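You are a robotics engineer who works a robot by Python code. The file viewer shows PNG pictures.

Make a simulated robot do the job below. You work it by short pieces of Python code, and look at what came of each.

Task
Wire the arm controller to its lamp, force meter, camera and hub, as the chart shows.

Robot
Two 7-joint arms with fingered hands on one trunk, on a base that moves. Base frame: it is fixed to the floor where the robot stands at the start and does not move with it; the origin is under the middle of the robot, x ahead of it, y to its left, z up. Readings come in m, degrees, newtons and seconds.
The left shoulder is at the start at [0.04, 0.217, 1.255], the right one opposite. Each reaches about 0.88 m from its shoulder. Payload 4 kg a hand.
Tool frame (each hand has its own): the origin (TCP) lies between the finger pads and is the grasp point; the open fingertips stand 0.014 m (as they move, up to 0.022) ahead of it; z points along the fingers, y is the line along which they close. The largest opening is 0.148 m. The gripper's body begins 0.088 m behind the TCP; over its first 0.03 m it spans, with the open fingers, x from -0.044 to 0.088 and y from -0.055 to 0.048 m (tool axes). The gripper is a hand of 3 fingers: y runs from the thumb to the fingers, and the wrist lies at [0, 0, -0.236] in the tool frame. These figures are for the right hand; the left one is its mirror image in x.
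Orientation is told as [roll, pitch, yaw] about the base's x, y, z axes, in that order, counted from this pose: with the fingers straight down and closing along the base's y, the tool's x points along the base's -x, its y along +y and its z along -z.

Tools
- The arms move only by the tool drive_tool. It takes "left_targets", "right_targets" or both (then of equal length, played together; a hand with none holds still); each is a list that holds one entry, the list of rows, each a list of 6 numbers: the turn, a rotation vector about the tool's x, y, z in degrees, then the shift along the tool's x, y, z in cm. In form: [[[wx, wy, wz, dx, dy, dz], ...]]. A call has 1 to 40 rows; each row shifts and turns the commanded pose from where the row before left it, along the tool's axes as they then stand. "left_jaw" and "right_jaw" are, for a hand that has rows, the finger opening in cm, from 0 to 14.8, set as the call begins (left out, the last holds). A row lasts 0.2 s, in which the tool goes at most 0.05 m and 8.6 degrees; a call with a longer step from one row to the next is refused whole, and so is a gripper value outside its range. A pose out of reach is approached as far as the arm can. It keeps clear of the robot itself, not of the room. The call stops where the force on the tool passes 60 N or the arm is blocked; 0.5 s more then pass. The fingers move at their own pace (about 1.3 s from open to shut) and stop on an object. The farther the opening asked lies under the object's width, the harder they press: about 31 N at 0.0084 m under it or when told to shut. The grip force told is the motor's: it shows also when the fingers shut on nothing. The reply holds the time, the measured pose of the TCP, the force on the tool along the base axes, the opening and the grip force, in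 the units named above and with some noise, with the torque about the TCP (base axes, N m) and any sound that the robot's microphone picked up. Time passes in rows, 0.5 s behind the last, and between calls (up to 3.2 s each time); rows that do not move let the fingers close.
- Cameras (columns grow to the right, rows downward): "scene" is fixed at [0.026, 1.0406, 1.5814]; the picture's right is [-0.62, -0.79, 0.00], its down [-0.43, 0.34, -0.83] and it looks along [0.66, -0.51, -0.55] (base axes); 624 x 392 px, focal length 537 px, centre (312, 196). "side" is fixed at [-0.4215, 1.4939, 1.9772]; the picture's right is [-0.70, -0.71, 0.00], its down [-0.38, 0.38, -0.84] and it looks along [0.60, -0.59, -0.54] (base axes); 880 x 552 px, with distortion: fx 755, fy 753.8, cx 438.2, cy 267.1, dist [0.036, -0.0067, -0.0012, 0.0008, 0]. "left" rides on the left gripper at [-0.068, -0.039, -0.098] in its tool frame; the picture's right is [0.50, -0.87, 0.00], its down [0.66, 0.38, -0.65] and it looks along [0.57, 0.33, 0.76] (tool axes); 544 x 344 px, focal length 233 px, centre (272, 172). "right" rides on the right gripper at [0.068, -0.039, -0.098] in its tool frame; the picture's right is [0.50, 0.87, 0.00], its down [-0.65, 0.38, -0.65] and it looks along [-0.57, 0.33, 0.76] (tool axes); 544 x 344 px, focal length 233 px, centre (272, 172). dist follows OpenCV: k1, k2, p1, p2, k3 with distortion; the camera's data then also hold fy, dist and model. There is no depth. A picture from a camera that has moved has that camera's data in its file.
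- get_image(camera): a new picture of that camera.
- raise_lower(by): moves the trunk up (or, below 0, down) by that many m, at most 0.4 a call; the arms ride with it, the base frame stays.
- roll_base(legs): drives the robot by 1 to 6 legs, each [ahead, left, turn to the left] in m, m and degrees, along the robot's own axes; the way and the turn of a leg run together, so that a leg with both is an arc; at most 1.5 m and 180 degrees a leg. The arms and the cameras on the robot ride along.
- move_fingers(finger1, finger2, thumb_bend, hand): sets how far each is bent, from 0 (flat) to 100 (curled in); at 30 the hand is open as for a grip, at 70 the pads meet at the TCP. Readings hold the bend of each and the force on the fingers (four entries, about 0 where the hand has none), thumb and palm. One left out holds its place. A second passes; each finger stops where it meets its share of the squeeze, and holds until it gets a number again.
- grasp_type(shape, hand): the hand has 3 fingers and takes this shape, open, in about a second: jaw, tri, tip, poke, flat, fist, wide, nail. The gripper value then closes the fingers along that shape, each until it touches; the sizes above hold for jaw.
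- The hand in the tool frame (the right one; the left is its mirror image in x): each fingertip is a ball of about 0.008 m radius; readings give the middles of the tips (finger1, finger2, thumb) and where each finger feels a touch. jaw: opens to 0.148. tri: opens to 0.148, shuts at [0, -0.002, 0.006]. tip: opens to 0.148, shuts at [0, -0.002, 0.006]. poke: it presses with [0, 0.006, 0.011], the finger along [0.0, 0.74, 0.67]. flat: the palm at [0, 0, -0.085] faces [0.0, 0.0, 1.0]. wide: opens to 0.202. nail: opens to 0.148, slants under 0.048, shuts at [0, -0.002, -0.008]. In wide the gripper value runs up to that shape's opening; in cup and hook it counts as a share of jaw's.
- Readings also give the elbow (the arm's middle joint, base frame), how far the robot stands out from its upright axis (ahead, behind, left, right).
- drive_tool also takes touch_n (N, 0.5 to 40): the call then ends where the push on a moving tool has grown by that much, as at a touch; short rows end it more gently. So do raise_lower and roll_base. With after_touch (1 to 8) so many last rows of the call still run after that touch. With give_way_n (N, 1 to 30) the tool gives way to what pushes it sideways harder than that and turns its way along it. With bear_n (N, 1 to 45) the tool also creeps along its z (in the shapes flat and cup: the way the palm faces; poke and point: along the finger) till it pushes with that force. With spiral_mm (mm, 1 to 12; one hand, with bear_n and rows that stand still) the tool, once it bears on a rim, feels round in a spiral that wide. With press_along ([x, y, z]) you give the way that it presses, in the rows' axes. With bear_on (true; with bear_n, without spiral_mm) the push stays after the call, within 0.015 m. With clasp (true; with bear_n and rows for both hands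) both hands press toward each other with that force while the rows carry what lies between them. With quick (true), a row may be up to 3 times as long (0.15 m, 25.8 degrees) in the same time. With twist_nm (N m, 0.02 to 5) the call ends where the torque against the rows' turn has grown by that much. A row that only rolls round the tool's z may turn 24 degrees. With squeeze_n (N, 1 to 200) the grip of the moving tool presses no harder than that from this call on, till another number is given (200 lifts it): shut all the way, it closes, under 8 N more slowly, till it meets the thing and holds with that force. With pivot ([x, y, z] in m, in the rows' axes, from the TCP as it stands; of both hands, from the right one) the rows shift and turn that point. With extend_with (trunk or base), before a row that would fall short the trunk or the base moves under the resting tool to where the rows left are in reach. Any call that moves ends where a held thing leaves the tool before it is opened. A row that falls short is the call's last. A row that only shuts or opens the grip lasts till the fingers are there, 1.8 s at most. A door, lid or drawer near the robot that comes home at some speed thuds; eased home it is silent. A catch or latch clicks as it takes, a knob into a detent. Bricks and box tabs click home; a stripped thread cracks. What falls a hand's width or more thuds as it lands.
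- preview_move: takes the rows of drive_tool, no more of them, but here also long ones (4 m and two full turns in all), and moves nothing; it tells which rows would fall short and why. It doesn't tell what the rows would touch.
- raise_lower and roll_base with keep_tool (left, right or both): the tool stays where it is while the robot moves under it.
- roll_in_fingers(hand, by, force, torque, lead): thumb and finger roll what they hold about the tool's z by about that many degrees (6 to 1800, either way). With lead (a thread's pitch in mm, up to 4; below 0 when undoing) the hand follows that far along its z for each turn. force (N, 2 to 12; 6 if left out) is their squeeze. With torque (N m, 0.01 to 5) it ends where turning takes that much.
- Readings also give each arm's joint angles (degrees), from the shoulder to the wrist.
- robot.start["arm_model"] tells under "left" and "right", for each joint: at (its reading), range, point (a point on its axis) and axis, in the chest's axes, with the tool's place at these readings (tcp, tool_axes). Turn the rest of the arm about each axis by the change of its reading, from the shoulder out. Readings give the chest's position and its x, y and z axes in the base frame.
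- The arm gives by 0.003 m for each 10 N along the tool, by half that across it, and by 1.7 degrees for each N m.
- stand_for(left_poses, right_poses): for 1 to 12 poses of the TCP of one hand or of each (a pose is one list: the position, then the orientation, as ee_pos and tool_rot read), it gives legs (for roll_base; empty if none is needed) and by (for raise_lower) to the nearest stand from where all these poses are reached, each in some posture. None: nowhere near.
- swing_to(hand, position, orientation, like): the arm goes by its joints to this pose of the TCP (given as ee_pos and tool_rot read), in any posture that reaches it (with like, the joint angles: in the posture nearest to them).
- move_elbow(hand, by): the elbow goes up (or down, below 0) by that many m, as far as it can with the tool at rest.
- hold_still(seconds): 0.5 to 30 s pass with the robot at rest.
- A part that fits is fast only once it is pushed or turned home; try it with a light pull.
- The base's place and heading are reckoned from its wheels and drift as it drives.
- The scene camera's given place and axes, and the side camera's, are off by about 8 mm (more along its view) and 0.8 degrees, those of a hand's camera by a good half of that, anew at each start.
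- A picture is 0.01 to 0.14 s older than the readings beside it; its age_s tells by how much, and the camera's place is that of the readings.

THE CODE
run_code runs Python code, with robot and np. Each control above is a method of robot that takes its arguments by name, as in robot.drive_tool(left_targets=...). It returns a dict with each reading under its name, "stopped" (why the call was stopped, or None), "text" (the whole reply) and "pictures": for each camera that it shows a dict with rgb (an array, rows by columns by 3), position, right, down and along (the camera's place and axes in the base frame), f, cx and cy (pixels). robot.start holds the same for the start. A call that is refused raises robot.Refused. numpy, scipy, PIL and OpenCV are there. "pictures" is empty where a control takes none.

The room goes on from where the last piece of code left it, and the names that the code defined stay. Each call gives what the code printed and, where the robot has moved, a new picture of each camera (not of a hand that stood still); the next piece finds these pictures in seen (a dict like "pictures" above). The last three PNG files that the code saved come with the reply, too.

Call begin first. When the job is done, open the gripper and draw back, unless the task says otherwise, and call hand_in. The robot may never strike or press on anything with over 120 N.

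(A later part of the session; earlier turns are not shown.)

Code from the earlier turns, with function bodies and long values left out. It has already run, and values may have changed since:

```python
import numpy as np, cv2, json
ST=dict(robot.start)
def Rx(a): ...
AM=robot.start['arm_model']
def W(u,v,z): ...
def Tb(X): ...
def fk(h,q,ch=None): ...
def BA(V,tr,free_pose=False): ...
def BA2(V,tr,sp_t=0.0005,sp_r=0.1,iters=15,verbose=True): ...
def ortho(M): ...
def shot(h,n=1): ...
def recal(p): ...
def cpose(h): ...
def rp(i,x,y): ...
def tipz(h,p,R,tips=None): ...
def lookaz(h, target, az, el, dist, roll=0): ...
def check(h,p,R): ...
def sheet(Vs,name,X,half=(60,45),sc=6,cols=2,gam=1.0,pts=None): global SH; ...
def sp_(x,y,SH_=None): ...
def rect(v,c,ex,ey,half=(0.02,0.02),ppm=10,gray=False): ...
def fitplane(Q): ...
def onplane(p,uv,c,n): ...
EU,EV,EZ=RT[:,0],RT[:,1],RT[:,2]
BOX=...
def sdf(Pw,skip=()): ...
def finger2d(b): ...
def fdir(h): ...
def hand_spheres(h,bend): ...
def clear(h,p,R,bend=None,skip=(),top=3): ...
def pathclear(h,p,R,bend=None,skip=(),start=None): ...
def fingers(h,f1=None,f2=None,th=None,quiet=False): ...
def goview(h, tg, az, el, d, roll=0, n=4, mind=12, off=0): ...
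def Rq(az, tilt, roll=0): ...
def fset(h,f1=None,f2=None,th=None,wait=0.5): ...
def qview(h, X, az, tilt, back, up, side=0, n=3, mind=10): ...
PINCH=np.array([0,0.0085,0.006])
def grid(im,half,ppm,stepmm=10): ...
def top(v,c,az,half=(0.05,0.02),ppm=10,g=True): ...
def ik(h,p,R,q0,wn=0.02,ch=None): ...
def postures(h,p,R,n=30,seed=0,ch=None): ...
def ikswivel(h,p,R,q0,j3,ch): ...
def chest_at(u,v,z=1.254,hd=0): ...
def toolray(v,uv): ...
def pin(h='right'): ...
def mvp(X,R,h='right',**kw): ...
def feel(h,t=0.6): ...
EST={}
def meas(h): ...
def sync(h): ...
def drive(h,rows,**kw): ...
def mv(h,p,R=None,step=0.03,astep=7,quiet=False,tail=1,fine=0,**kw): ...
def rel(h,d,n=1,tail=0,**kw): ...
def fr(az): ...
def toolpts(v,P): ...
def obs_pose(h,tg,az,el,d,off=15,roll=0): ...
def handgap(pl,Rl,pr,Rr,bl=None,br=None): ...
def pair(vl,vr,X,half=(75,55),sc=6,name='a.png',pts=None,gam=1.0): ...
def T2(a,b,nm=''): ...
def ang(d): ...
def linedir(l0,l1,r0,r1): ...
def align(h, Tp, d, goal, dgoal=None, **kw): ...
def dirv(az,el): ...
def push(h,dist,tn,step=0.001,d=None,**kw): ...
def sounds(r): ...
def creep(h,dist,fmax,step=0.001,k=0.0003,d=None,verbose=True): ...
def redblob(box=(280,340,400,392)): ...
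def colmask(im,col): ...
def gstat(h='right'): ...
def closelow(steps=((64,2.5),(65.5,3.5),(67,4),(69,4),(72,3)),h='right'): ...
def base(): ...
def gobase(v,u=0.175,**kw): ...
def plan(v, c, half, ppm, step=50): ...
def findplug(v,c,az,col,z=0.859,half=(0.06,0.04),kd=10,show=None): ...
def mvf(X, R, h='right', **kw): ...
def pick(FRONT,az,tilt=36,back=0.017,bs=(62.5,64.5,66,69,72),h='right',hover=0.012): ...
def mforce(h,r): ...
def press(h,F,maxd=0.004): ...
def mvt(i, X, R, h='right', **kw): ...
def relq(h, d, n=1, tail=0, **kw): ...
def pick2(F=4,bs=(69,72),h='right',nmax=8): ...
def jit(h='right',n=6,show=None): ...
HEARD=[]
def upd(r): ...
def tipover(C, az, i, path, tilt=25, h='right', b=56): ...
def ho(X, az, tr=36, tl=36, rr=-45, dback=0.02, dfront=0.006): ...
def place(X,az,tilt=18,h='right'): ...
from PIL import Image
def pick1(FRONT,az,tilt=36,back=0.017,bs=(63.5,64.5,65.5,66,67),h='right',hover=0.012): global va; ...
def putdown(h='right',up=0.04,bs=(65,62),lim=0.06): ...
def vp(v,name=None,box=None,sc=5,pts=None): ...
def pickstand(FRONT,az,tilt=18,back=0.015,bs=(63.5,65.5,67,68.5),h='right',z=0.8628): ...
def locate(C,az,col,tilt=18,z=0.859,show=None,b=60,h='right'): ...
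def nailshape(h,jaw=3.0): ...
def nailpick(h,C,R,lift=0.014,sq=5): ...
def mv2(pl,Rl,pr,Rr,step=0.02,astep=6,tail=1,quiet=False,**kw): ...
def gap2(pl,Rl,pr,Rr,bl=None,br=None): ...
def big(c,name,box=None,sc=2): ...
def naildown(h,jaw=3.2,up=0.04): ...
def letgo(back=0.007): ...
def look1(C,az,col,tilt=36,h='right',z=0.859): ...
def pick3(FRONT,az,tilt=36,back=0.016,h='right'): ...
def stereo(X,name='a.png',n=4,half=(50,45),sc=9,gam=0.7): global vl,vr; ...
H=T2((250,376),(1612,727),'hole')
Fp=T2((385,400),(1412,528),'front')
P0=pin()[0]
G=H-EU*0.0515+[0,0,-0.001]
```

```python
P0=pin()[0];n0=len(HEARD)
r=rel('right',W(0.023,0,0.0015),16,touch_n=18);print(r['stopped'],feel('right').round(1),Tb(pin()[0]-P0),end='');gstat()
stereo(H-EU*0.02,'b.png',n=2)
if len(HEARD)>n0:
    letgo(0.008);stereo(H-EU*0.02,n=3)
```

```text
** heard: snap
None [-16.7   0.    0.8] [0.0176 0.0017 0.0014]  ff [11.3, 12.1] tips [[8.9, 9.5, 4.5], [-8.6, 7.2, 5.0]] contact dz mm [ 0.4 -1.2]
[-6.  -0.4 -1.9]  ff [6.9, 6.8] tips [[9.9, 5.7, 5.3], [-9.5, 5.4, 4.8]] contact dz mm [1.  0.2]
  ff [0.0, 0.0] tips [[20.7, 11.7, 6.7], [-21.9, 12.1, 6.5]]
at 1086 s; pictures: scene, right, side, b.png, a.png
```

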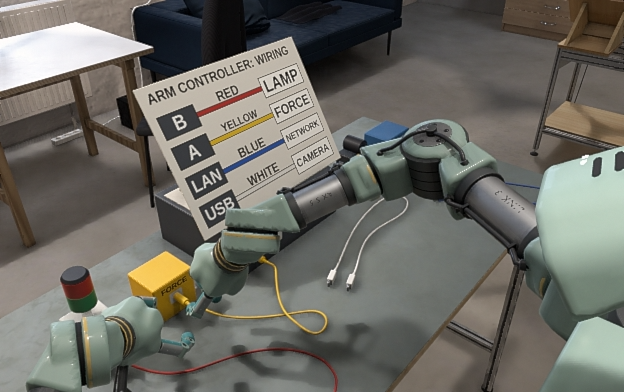

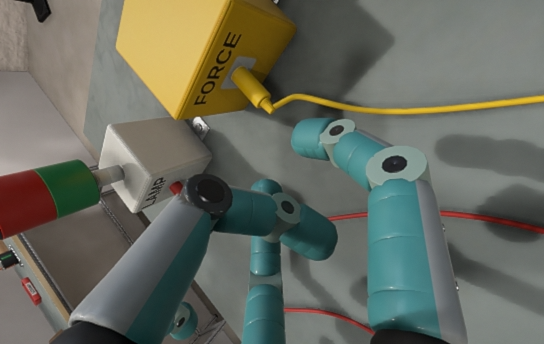

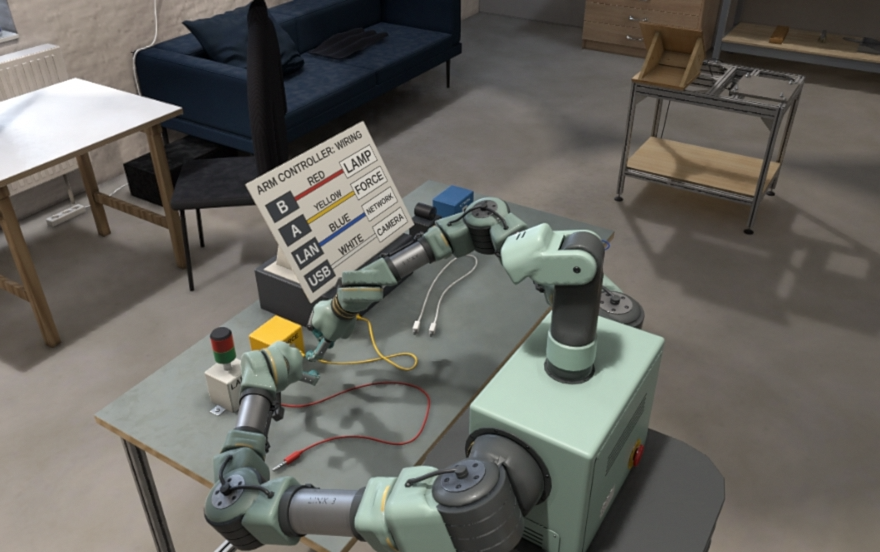

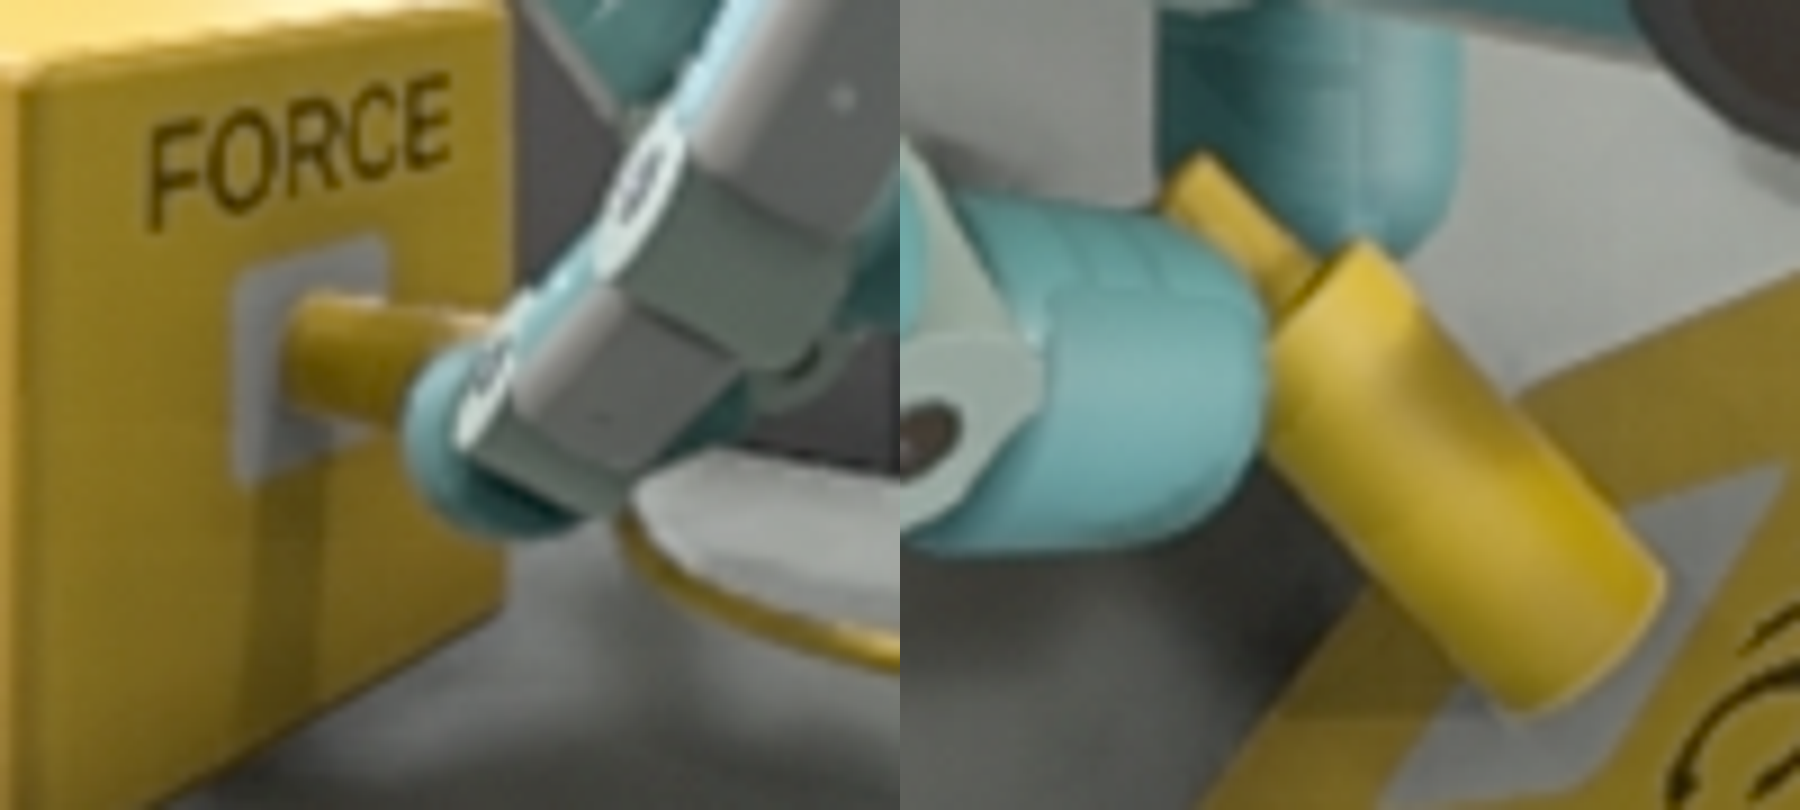

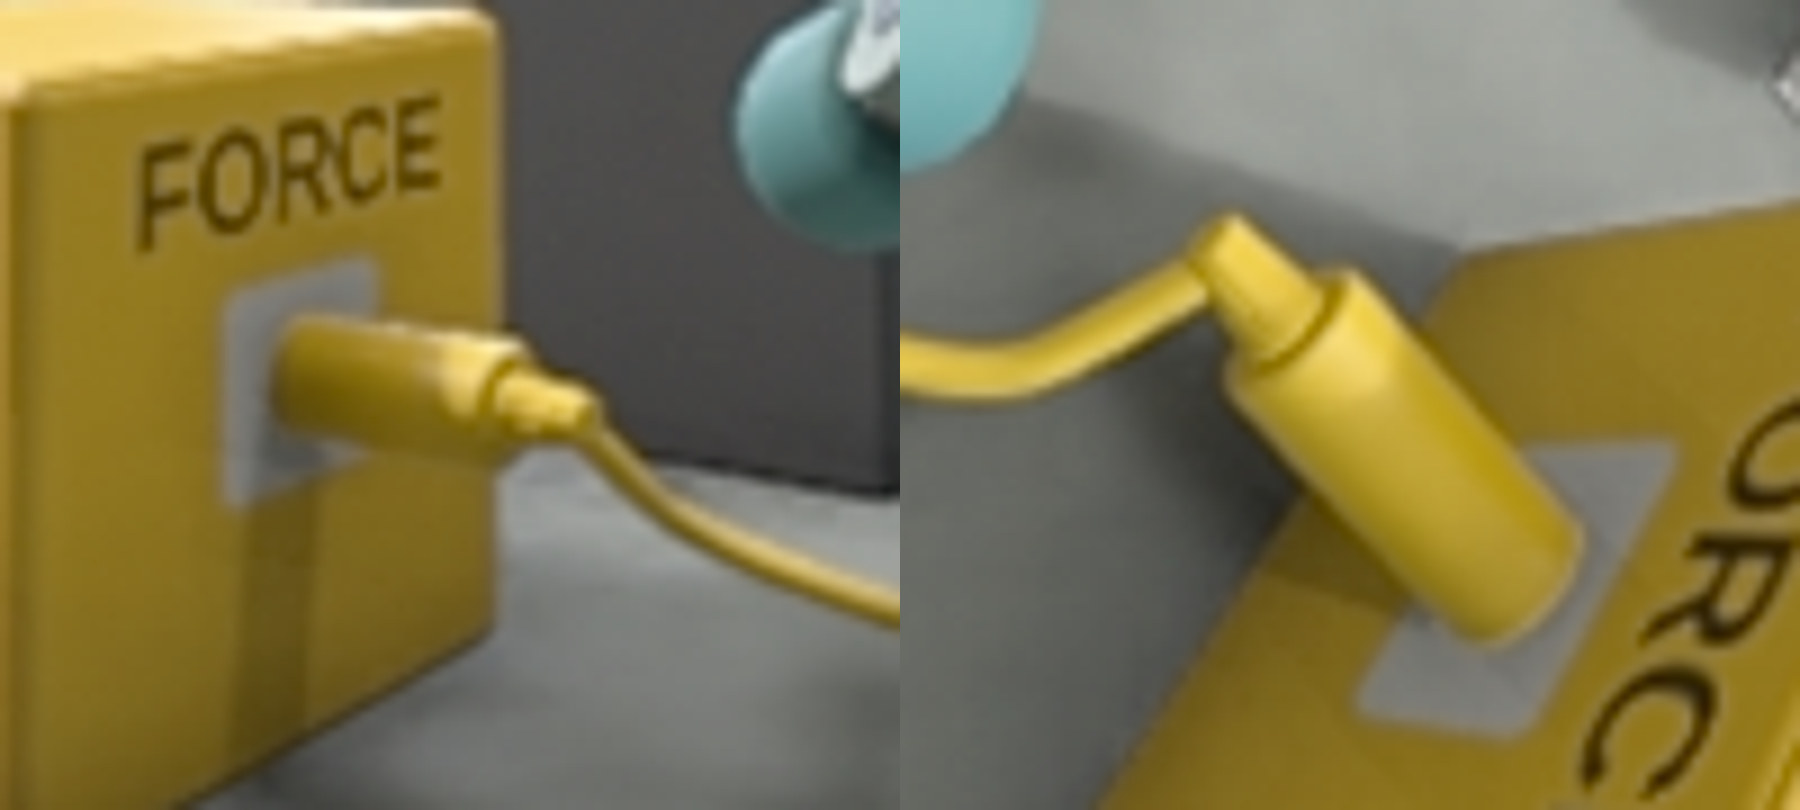

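```python
BOX['plugF']=[(0.86,0.92),(0.588,0.615),(0.85,0.906)]
relq('left',W(-0.05,0.01,0.06),4,tail=1)
relq('right',W(-0.03,0,0.04),3,tail=1)
fset('left',60,60,100,2.5)
v0=base()[0][1]
pl,Rl=W(0.68,v0+0.10,1.01),Rq(-70,25);pr,Rr=W(0.66,v0-0.24,1.01),Rq(30,30)
print(gap2(pl,Rl,pr,Rr),check('left',pl,Rl),check('right',pr,Rr),pathclear('left',pl,Rl),pathclear('right',pr,Rr))
mv2(pl,Rl,pr,Rr,step=0.03)
print(ST['stands out'],ST['left_joint angles'],ST['right_joint angles'],Tb(np.array(ST['left_elbow'])),Tb(np.array(ST['right_elbow'])))
```

```text
left bend [60.0, 82.0, 85.0] ff [0.0, 0.0, 0.1, 0.1, 0.0, 0.0] gf 0.1 tips [[-23.7, 13.9, 6.3], [-6.4, 11.0, -23.2], [0.0, 12.5, -10.4]] F [-0.   0.1  0.1]
32 every row is in reach every row is in reach ('lamp/th', 120.3) ('plugF/f1', 82.8)
left [0.681  0.8813 1.0106] err [ 1.  -0.6  0.6] F [ 0.1  0.3 -0.7] ff [0.0, 0.0] 0.0 None
right [0.661  0.5405 1.011 ] err [ 1.  -1.4  1. ] F [-0.4 -0.   0.5] ff [0.1, 0.0] 0.0 None
[0.592, 0.276, 0.507, 0.598] [94.6, 42.7, -94.0, 109.9, -106.9, 74.0, -23.1] [107.7, 62.0, -111.9, 126.8, -124.2, 65.1, 22.0] [0.5079 1.2202 1.2371] [0.3988 0.2519 1.2642]
at 1097 s; pictures: scene, right, left, side
```

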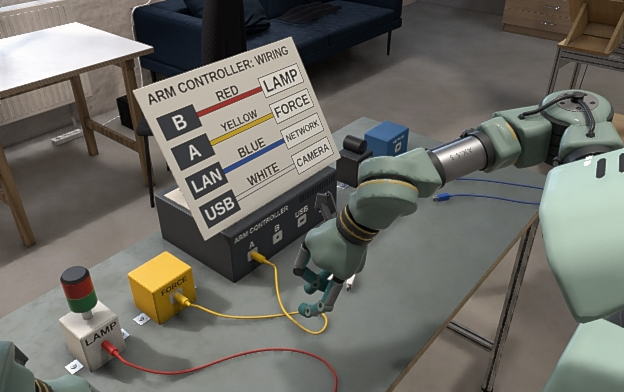

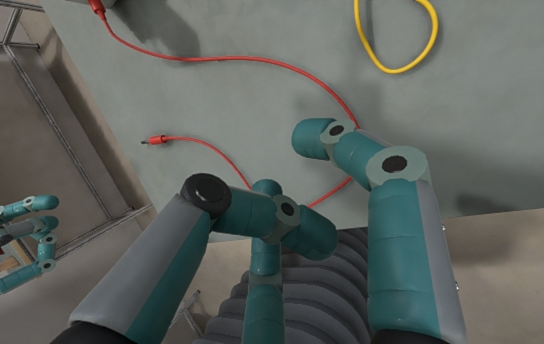

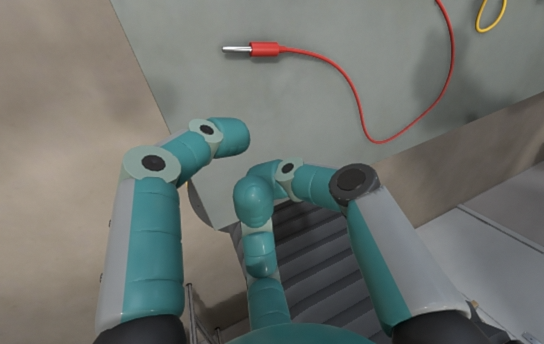

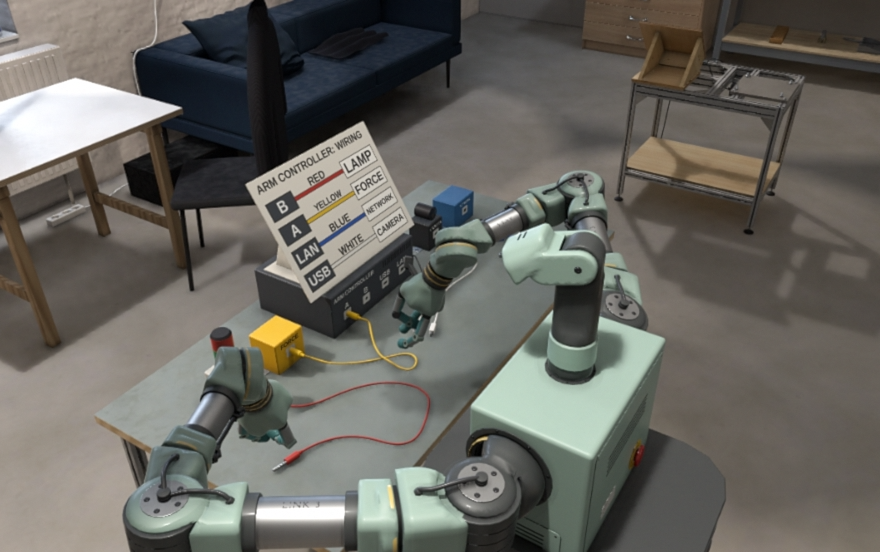

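```python
fset('left',None,None,45,1.5);fset('left',60,60,None,2.0);fset('left',None,None,100,2.5)
gobase(-0.03)
vl=shot('left',3);vr=shot('right',3)
c=W(0.72,-0.05,0.857)
Image.fromarray(np.vstack([plan(vl,c,(0.35,0.22),2),plan(vr,c,(0.35,0.22),2)])).save('a.png')
```

```text
left bend [60.0, 60.0, 45.0] ff [0.1, 0.0, 0.1, 0.1, 0.0, 0.0] gf 0.0 tips [[-23.7, 13.9, 6.3], [23.2, 11.7, 5.5], [0.0, -54.9, 7.2]] F [-0.  -0.2 -0.1]
left bend [60.0, 60.0, 45.0] ff [0.0, 0.0, 0.0, 0.0, 0.0, 0.0] gf 0.1 tips [[-23.7, 13.9, 6.3], [23.2, 11.7, 5.5], [0.0, -54.9, 7.2]] F [-0.1  0.  -0. ]
left bend [60.0, 60.0, 100.0] ff [0.1, 0.1, 0.1, 0.0, 0.0, 0.0] gf 0.0 tips [[-23.7, 13.9, 6.3], [23.2, 11.7, 5.5], [0.5, 28.9, -39.3]] F [ 0.1  0.  -0.1]
base (array([ 0.1856, -0.0181]), 12.7) None
at 1112 s; pictures: scene, right, left, side, a.png
```

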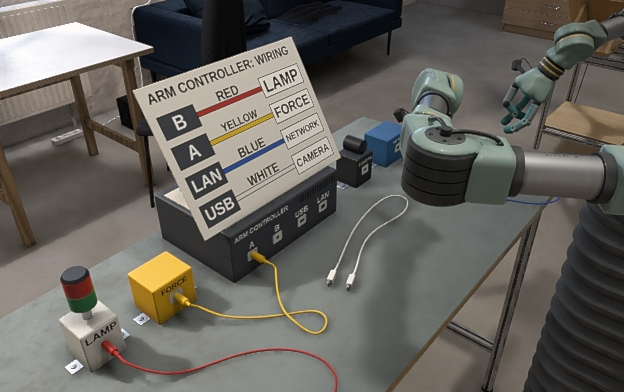

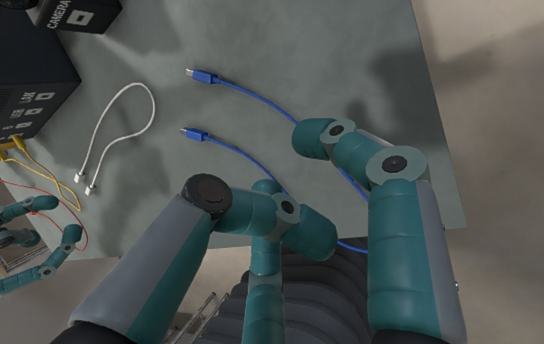

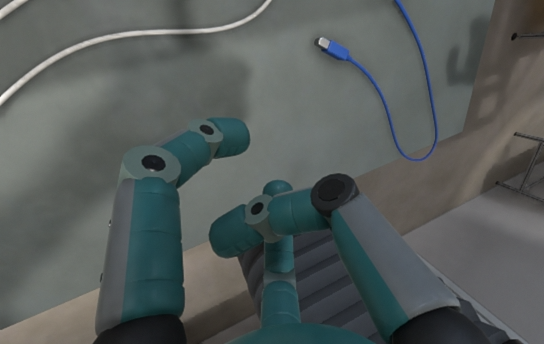

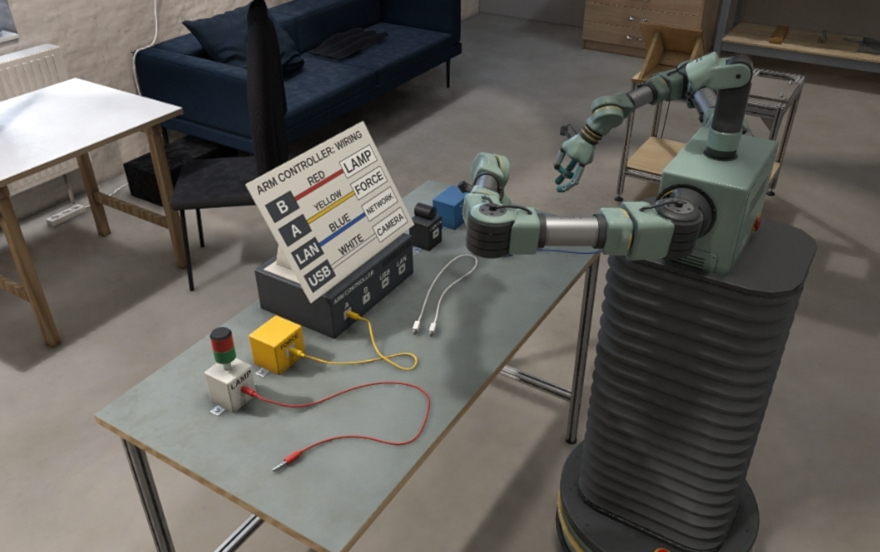

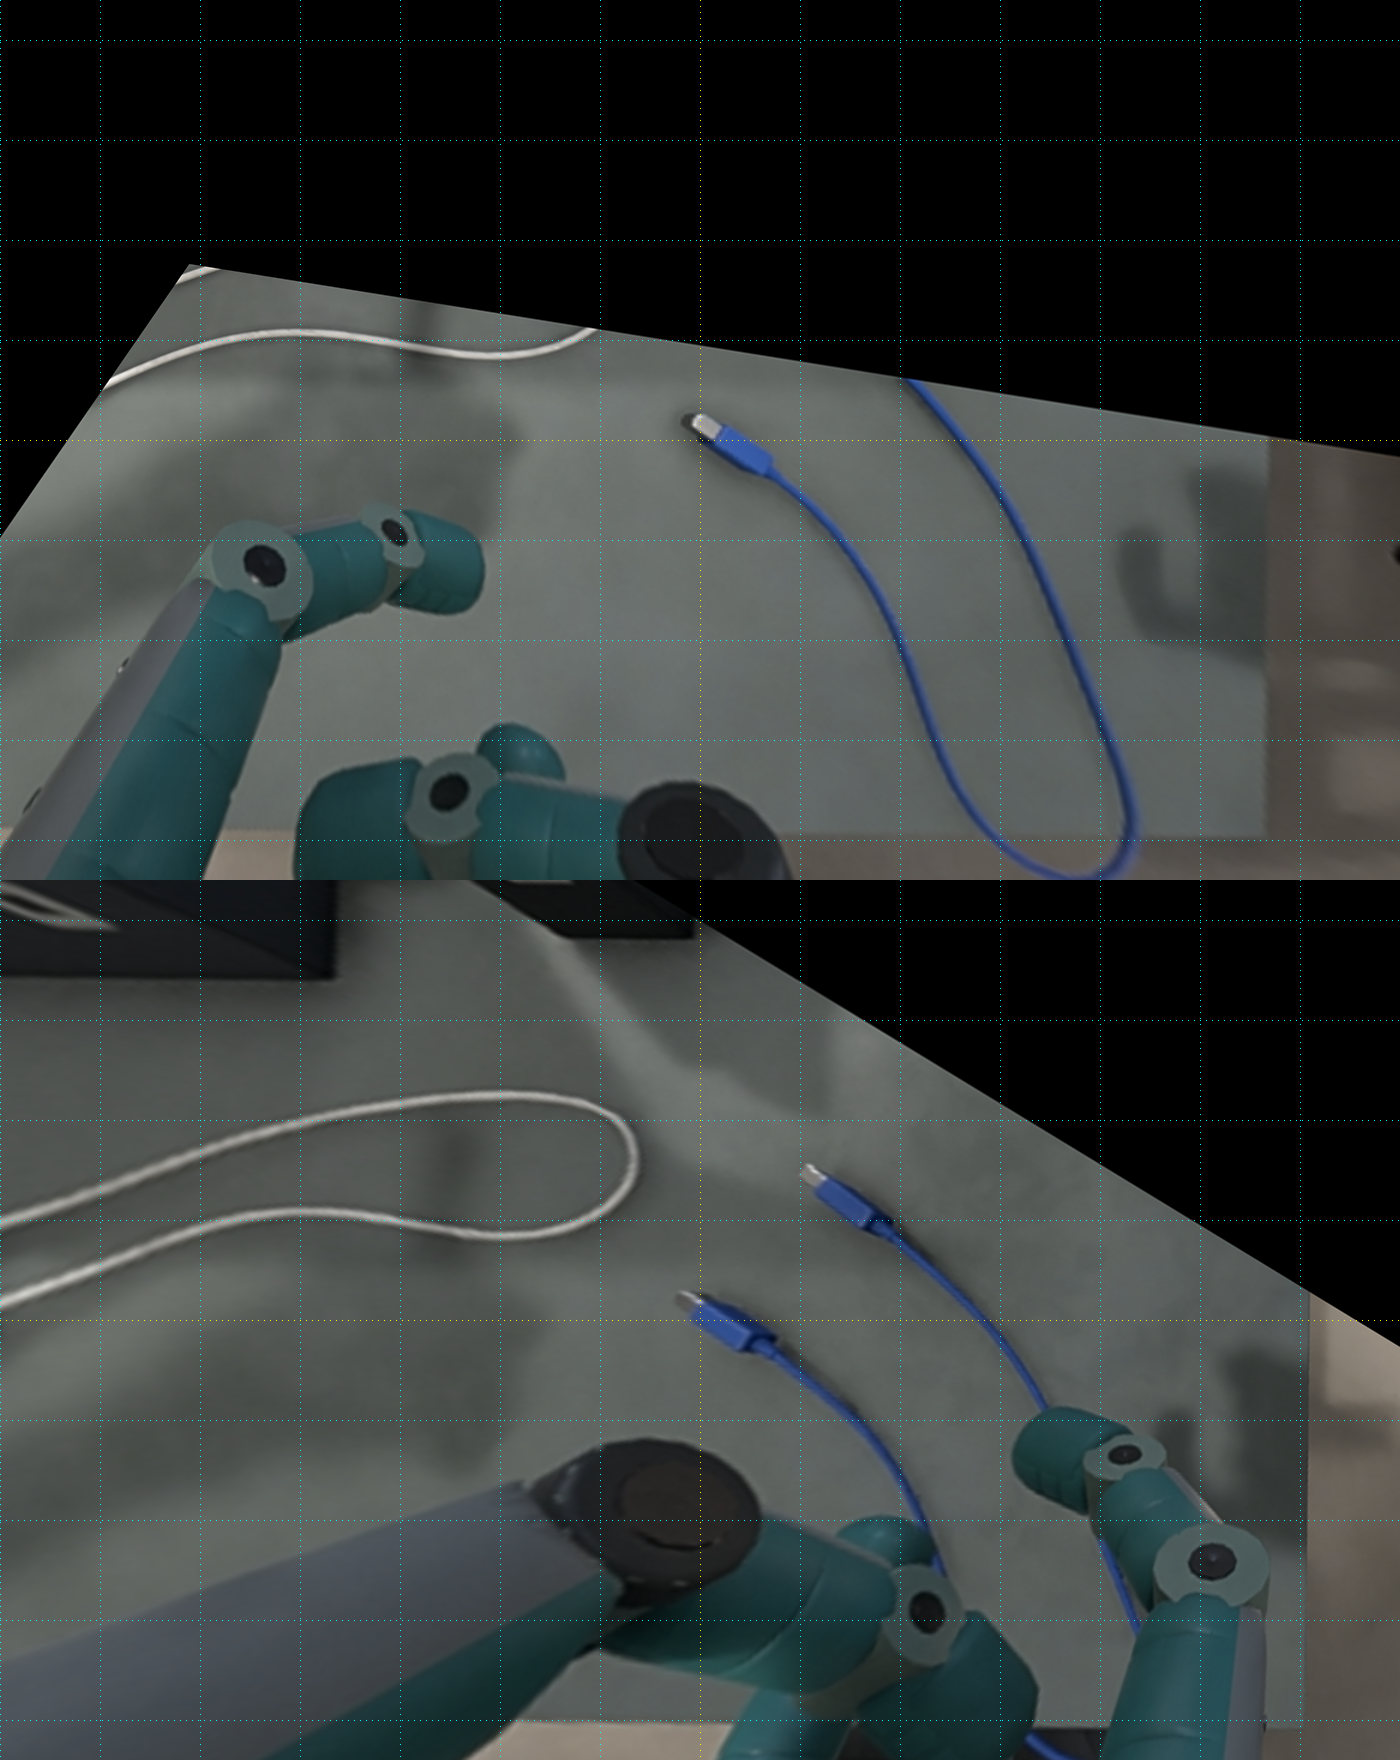

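```python
def margin(h,q): 
    rng=np.array(AM[h]['range']);return np.minimum(q-rng[:,0],rng[:,1]-q).min()
B1=W(0.787,-0.111,0.8628)
R=Rq(-122,25);p=B1-R@PINCH
q,e=ik('left',p,R,ST['left_joint angles']);print('pick',q.round(),round(e,3),clear('left',p,R,skip=('table',)),check('left',p,R),Tb(fk('left',q)[2][3:]).round(2).tolist())
for X,az in((W(0.70,-0.12,0.93),65),(W(0.72,-0.08,0.93),65),(W(0.70,-0.08,0.93),80)):
  for tr,tl in((36,25),(36,30)):
    (pl,Rl),(pr,Rr)=ho(X,az,tr=tr,tl=tl,rr=45)
    ql,el=ik('left',pl,Rl,q);qr,er=ik('right',pr,Rr,ST['right_joint angles'])
    print(Tb(X),az,tr,tl,'L',ql.round(),round(el,3),'R',qr.round(),round(er,3),handgap(pl,Rl,pr,Rr,[68,68,100],[62,62,100]),clear('left',pl,Rl,top=1),clear('right',pr,Rr,top=1),check('left',pl,Rl),check('right',pr,Rr))
    print('   ',Tb(fk('left',ql)[2][3:]).round(2).tolist(),Tb(fk('right',qr)[2][3:]).round(2).tolist())
```

```text
pick [  78.  -14.  -85.   11. -105.   98. -129.] 1.237 [('net/cam', 51.9), ('net/f1', 54.6), ('cam/palm', 59.6)] left hand would fall short: row 7 (row 7: the arm is stretched; short by 0.014 m and 3.0 degrees; no clear posture reaches the last pose from here; it does with the base 0.1 m ahead and 0.0 to the left; it does with the tool turned by [14.0, -25.0, 9.0] degrees about the base axes; with extend_with the robot looks for a place from which the rows are in reach) [[0.57, 0.07, 1.14], [0.66, 0.06, 1.12], [0.82, -0.03, 1.09], [0.81, -0.05, 1.04]]
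[ 0.7  -0.12  0.93] 65 36 25 L [  44.   15.  -54.  110. -164.   83.  -79.] 0.0 R [ 71.  37. -82.  69. -73.  89. -57.] 0.0 9 [('table/f2', 52.8)] [('table/f1', 51.2)] every row is in reach every row is in reach
    [[0.49, 0.26, 0.97], [0.54, 0.18, 1.0], [0.59, 0.03, 1.09], [0.62, -0.01, 1.05]] [[0.51, -0.44, 1.12], [0.6, -0.42, 1.1], [0.76, -0.32, 1.07], [0.75, -0.28, 1.04]]
[ 0.7  -0.12  0.93] 65 36 30 L [  43.   16.  -51.  108. -156.   78.  -84.] 0.0 R [ 71.  37. -82.  69. -73.  89. -57.] 0.0 9 [('table/f2', 51.5)] [('table/f1', 51.2)] every row is in reach every row is in reach
    [[0.49, 0.26, 0.97], [0.54, 0.19, 0.99], [0.61, 0.04, 1.08], [0.63, 0.0, 1.05]] [[0.51, -0.44, 1.12], [0.6, -0.42, 1.1], [0.76, -0.32, 1.07], [0.75, -0.28, 1.04]]
[ 0.72 -0.08  0.93] 65 36 25 L [  44.   20.  -51.  109. -157.   80.  -83.] 0.0 R [ 72.  30. -81.  64. -75.  89. -55.] 0.0 9 [('table/f2', 52.8)] [('table/f1', 51.2)] every row is in reach every row is in reach
    [[0.49, 0.29, 0.98], [0.55, 0.22, 1.0], [0.61, 0.07, 1.09], [0.64, 0.03, 1.05]] [[0.54, -0.4, 1.12], [0.62, -0.38, 1.1], [0.78, -0.28, 1.07], [0.77, -0.24, 1.04]]
[ 0.72 -0.08  0.93] 65 36 30 L [  44.   21.  -49.  107. -148.   75.  -87.] 0.0 R [ 72.  30. -81.  64. -75.  89. -55.] 0.0 9 [('table/f2', 51.5)] [('table/f1', 51.2)] every row is in reach every row is in reach
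    [[0.48, 0.3, 0.98], [0.55, 0.23, 1.0], [0.63, 0.08, 1.08], [0.65, 0.04, 1.05]] [[0.54, -0.4, 1.12], [0.62, -0.38, 1.1], [0.78, -0.28, 1.07], [0.77, -0.24, 1.04]]
[ 0.7  -0.08  0.93] 80 36 25 L [  79.  -18. -147.    2.  -24.   69. -128.] 22.585 R [ 75.  23. -87.  51. -79. 108. -77.] 0.0 9 [('table/f2', 52.8)] [('table/f1', 51.2)] left hand would fall short: row 7 (row 7: joint 5 at its end (1 is at the shoulder); short by 0.027 m and 8.0 degrees; another posture of the arm reaches the last pose; with extend_with the robot looks for a place from which the rows are in reach) every row is in reach
    [[0.56, 0.06, 1.13], [0.65, 0.04, 1.13], [0.82, -0.02, 1.09], [0.83, -0.05, 1.05]] [[0.56, -0.36, 1.13], [0.65, -0.34, 1.11], [0.81, -0.26, 1.07], [0.79, -0.22, 1.04]]
[ 0.7  -0.08  0.93] 80 36 30 L [  77.  -14. -145.    2.  -13.   72. -144.] 21.951 R [ 75.  23. -87.  51. -79. 108. -77.] 0.0 9 [('table/f2', 51.5)] [('table/f1', 51.2)] left hand would fall short: row 7 (row 7: joint 5 at its end (1 is at the shoulder); short by 0.017 m and 5.0 degrees; another posture of the arm reaches the last pose; with extend_with the robot looks for a place from which the rows are in reach) every row is in reach
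    [[0.56, 0.08, 1.11], [0.66, 0.08, 1.11], [0.83, 0.03, 1.06], [0.84, -0.01, 1.02]] [[0.56, -0.36, 1.13], [0.65, -0.34, 1.11], [0.81, -0.26, 1.07], [0.79, -0.22, 1.04]]
at 1112 s; pictures: scene, side
```

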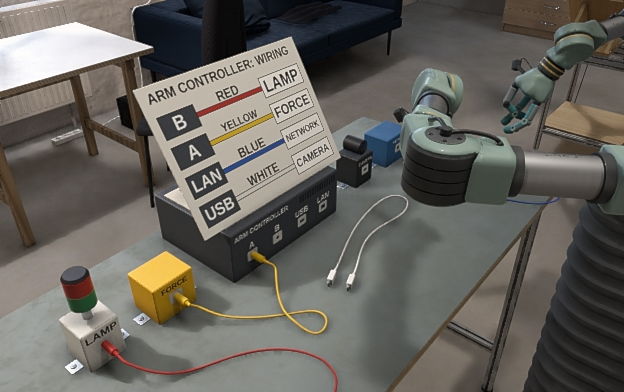

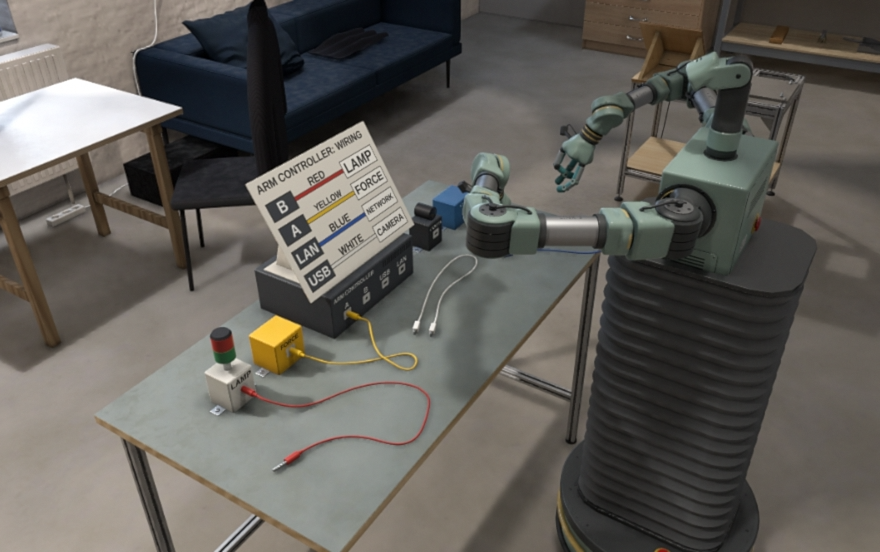

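```python
gobase(-0.15,0.185)
R=Rq(-122,25);p=B1-R@PINCH
q,e=ik('left',p,R,ST['left_joint angles']);print('pick',q.round(),round(e,3),check('left',p,R)[:60])
out=[]
for X in(W(0.72,-0.10,0.94),W(0.70,-0.14,0.94),W(0.76,-0.12,0.94)):
 for az in(45,60,72):
  for rr in(45,60,75):
    (pl,Rl),(pr,Rr)=ho(X,az,tr=36,tl=25,rr=rr)
    ql,el=ik('left',pl,Rl,q);qr,er=ik('right',pr,Rr,ST['right_joint angles'])
    zl=fk('left',ql)[2][3:,2].min();zr=fk('right',qr)[2][3:,2].min()
    print(Tb(X)[:2],az,rr,'L',ql.round().astype(int),round(el,2),round(margin('left',ql)),'%.2f'%zl,'R',qr.round().astype(int),round(er,2),round(margin('right',qr)),'%.2f'%zr,clear('right',pr,Rr,top=1),clear('left',pl,Rl,top=1))
```

```text
base (array([ 0.183 , -0.1528]), 12.8) None
pick [  80.    8.  -95.   37.  -94.   96. -126.] 0.0 every row is in reach
[ 0.72 -0.1 ] 45 45 L [  63   43  -72  101 -100   56 -114] 0.0 43 1.06 R [ 70  29 -81  87 -83  52  -4] 0.0 52 1.05 [('table/f1', 61.2)] [('table/f2', 62.8)]
[ 0.72 -0.1 ] 45 60 L [  73   38  -79   95 -100   70 -111] 0.0 49 1.09 R [ 61  27 -71  78 -72  61 -17] 0.0 50 1.02 [('table/f1', 51.8)] [('table/f2', 67.8)]
[ 0.72 -0.1 ] 45 75 L [  81   30  -86   84  -98   84 -112] 0.0 53 1.11 R [ 55  23 -64  67 -65  72 -26] 0.0 46 0.98 [('table/cam', 23.1)] [('table/f2', 73.1)]
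[ 0.72 -0.1 ] 60 45 L [  54   42  -62  112 -127   59  -86] 0.0 32 1.06 R [ 71  22 -79  70 -77  74 -34] 0.0 45 1.05 [('table/f1', 61.2)] [('table/f2', 62.8)]
[ 0.72 -0.1 ] 60 60 L [  68   39  -73  104 -117   69  -85] 0.0 40 1.09 R [ 67  17 -74  55 -72  88 -44] 0.0 40 1.02 [('table/f1', 51.8)] [('table/f2', 67.8)]
[ 0.72 -0.1 ] 60 75 L [  78   33  -82   92 -106   79  -90] 0.0 52 1.11 R [ 64  10 -71  36 -71 105 -54] 0.0 33 0.98 [('table/cam', 23.1)] [('table/f2', 73.1)]
[ 0.72 -0.1 ] 72 45 L [  47   38  -54  118 -149   71  -72] 0.0 15 1.02 R [ 74  14 -81  52 -78  93 -57] 0.0 37 1.05 [('table/f1', 61.2)] [('table/f2', 62.8)]
[ 0.72 -0.1 ] 72 60 L [  63   38  -67  110 -133   75  -69] 0.0 31 1.09 R [ 73   2 -80  21 -82 119 -77] 0.0 19 1.02 [('net/cam', 49.2)] [('table/f2', 67.8)]
[ 0.72 -0.1 ] 72 75 L [  75   34  -78   98 -116   79  -72] 0.0 46 1.11 R [ 71  -1 -94  11 -68 132 -82] 2.38 9 0.99 [('table/cam', 23.1)] [('table/f2', 73.1)]
[ 0.7  -0.14] 45 45 L [  61   39  -70  106 -110   56 -104] 0.0 38 1.06 R [ 69  36 -82  94 -81  51  -5] 0.0 50 1.05 [('table/f1', 61.2)] [('table/f2', 62.8)]
[ 0.7  -0.14] 45 60 L [  72   34  -78   99 -106   70 -102] 0.0 45 1.09 R [ 60  34 -72  84 -70  61 -18] 0.0 57 1.02 [('table/f1', 51.8)] [('table/f2', 67.8)]
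[ 0.7  -0.14] 45 75 L [  80   27  -85   88 -101   82 -104] 0.0 50 1.11 R [ 54  30 -65  74 -62  71 -26] 0.0 53 0.98 [('table/cam', 23.1)] [('table/f2', 73.1)]
[ 0.7  -0.14] 60 45 L [  51   37  -60  116 -138   66  -80] 0.0 26 1.03 R [ 70  29 -80  78 -76  73 -33] 0.0 52 1.05 [('table/f1', 61.2)] [('table/f2', 62.8)]
[ 0.7  -0.14] 60 60 L [  66   34  -71  108 -125   73  -78] 0.0 36 1.09 R [ 66  25 -75  64 -70  86 -42] 0.0 48 1.02 [('table/f1', 51.8)] [('table/f2', 67.8)]
[ 0.7  -0.14] 60 75 L [  77   29  -81   96 -111   80  -82] 0.0 48 1.11 R [ 62  20 -72  50 -67 101 -50] 0.0 43 0.98 [('table/cam', 23.1)] [('table/f2', 73.1)]
[ 0.7  -0.14] 72 45 L [  46   32  -55  121 -158   78  -69] 0.0 6 1.00 R [ 73  22 -82  63 -76  90 -54] 0.0 45 1.05 [('table/f1', 61.2)] [('table/f2', 62.8)]
[ 0.7  -0.14] 72 60 L [  61   32  -66  113 -141   81  -64] 0.0 23 1.07 R [ 71  15 -80  43 -76 109 -65] 0.0 38 1.02 [('table/f1', 51.8)] [('table/f2', 67.8)]
[ 0.7  -0.14] 72 75 L [  73   29  -76  101 -122   82  -66] 0.0 42 1.11 R [ 70   2 -90  11 -78 140 -89] 0.65 9 0.98 [('table/cam', 23.1)] [('table/f2', 73.1)]
[ 0.76 -0.12] 45 45 L [  65   37  -72   91  -97   58 -119] 0.0 53 1.06 R [ 70  27 -78  76 -80  60 -16] 0.0 50 1.05 [('table/f1', 61.2)] [('table/f2', 62.8)]
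[ 0.76 -0.12] 45 60 L [  75   31  -80   83  -98   72 -117] 0.0 54 1.09 R [ 63  23 -70  64 -71  71 -27] 0.0 46 1.02 [('table/f1', 51.8)] [('table/f2', 67.8)]
[ 0.76 -0.12] 45 75 L [  83   23  -88   70  -96   86 -120] 0.0 46 1.11 R [ 59  19 -64  51 -66  83 -36] 0.0 42 0.98 [('table/cam', 23.1)] [('table/f2', 73.1)]
[ 0.76 -0.12] 60 45 L [  58   37  -65  102 -124   58  -89] 0.0 40 1.06 R [ 72  18 -78  55 -77  84 -46] 0.0 41 1.05 [('net/cam', 47.8)] [('table/f2', 62.8)]
[ 0.76 -0.12] 60 60 L [  71   33  -75   93 -113   68  -90] 0.0 51 1.09 R [ 71   9 -75  31 -76 104 -60] 0.0 29 1.02 [('net/cam', 29.0)] [('table/f2', 67.8)]
[ 0.76 -0.12] 60 75 L [  80   26  -84   80 -103   80  -96] 0.0 49 1.11 R [ 70   2 -84  11 -67 121 -72] 1.66 9 0.99 [('table/cam', 23.1)] [('table/f2', 73.1)]
[ 0.76 -0.12] 72 45 L [  51   34  -57  109 -146   68  -74] 0.0 18 1.03 R [ 77   4 -82  24 -83 110 -78] 0.0 22 1.05 [('net/cam', 28.0)] [('table/f2', 62.8)]
[ 0.76 -0.12] 72 60 L [  66   33  -70  100 -130   72  -72] 0.0 34 1.09 R [  77    0 -105   11  -60  123  -85] 2.73 9 1.03 [('net/cam', 9.3)] [('table/f2', 67.8)]
[ 0.76 -0.12] 72 75 L [  78   28  -81   86 -112   78  -78] 0.0 51 1.11 R [ 72   1 -94  11 -67 130 -80] 5.31 9 1.00 [('net/cam', 13.2)] [('table/f2', 73.1)]
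at 1114 s; pictures: scene, right, left, side
```

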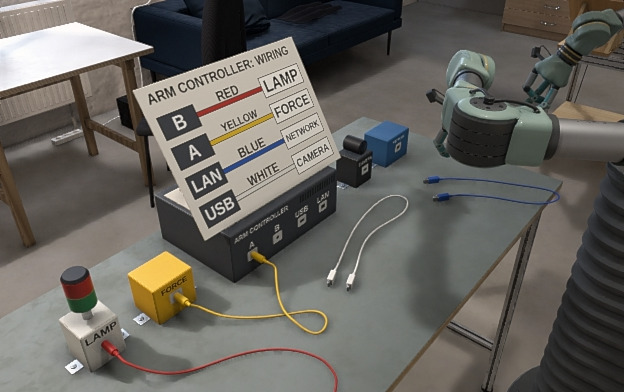

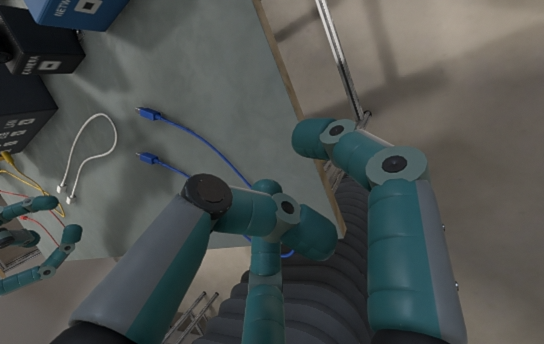

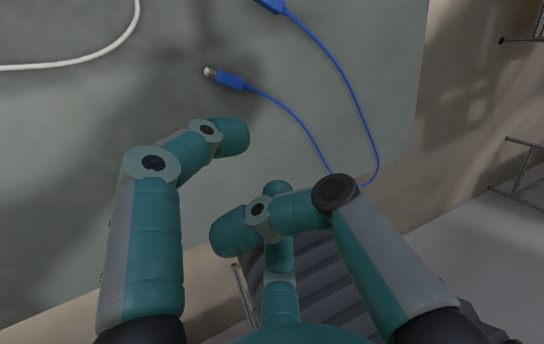

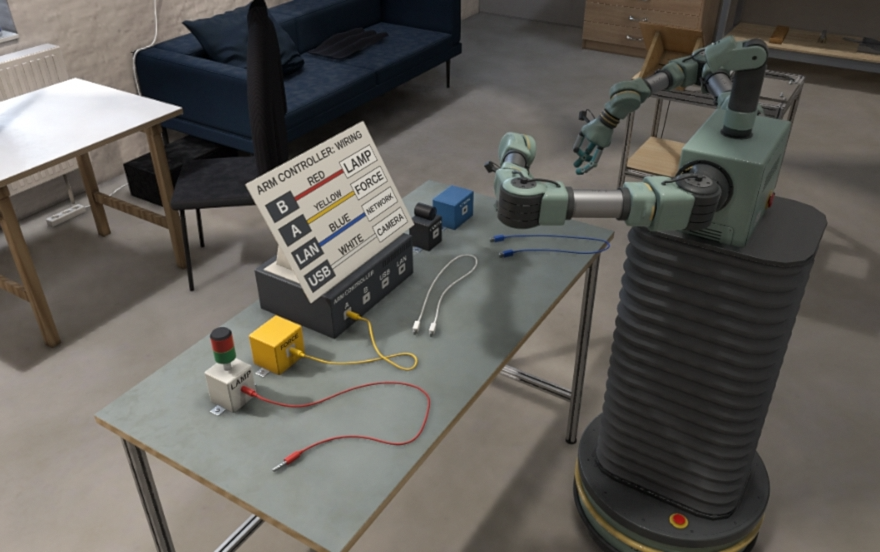

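```python
R=Rq(-122,25);X=B1+fr(-122)@[-0.022,0.008,0.032];p=X-R@PINCH
print(pathclear('left',p,R),gap2(p,R,*EST['right']),check('left',p,R)[:60])
mvf(X+[0,0,0.04],R,'left',quiet=True);mvf(X,R,'left',tail=2)
va=shot('left',3)
Image.fromarray(top(va,np.array([B1[0],B1[1],0.866]),58,(0.05,0.03),14)).save('b.png')
print(ST['left_joint angles'])
```

```text
('table/f1', 33.8) 290 every row is in reach
left t 1117.7 uvz [ 0.8035 -0.1016  0.9054] F [-0.3 -0.5  0.1] err mm [ 0.8 -0.7  1.5] deg [ 0.1  0.1 -0.1] stop None
[85.2, 7.4, -102.2, 32.8, -87.2, 99.2, -130.7]
at 1118 s; pictures: scene, left, side, b.png
```

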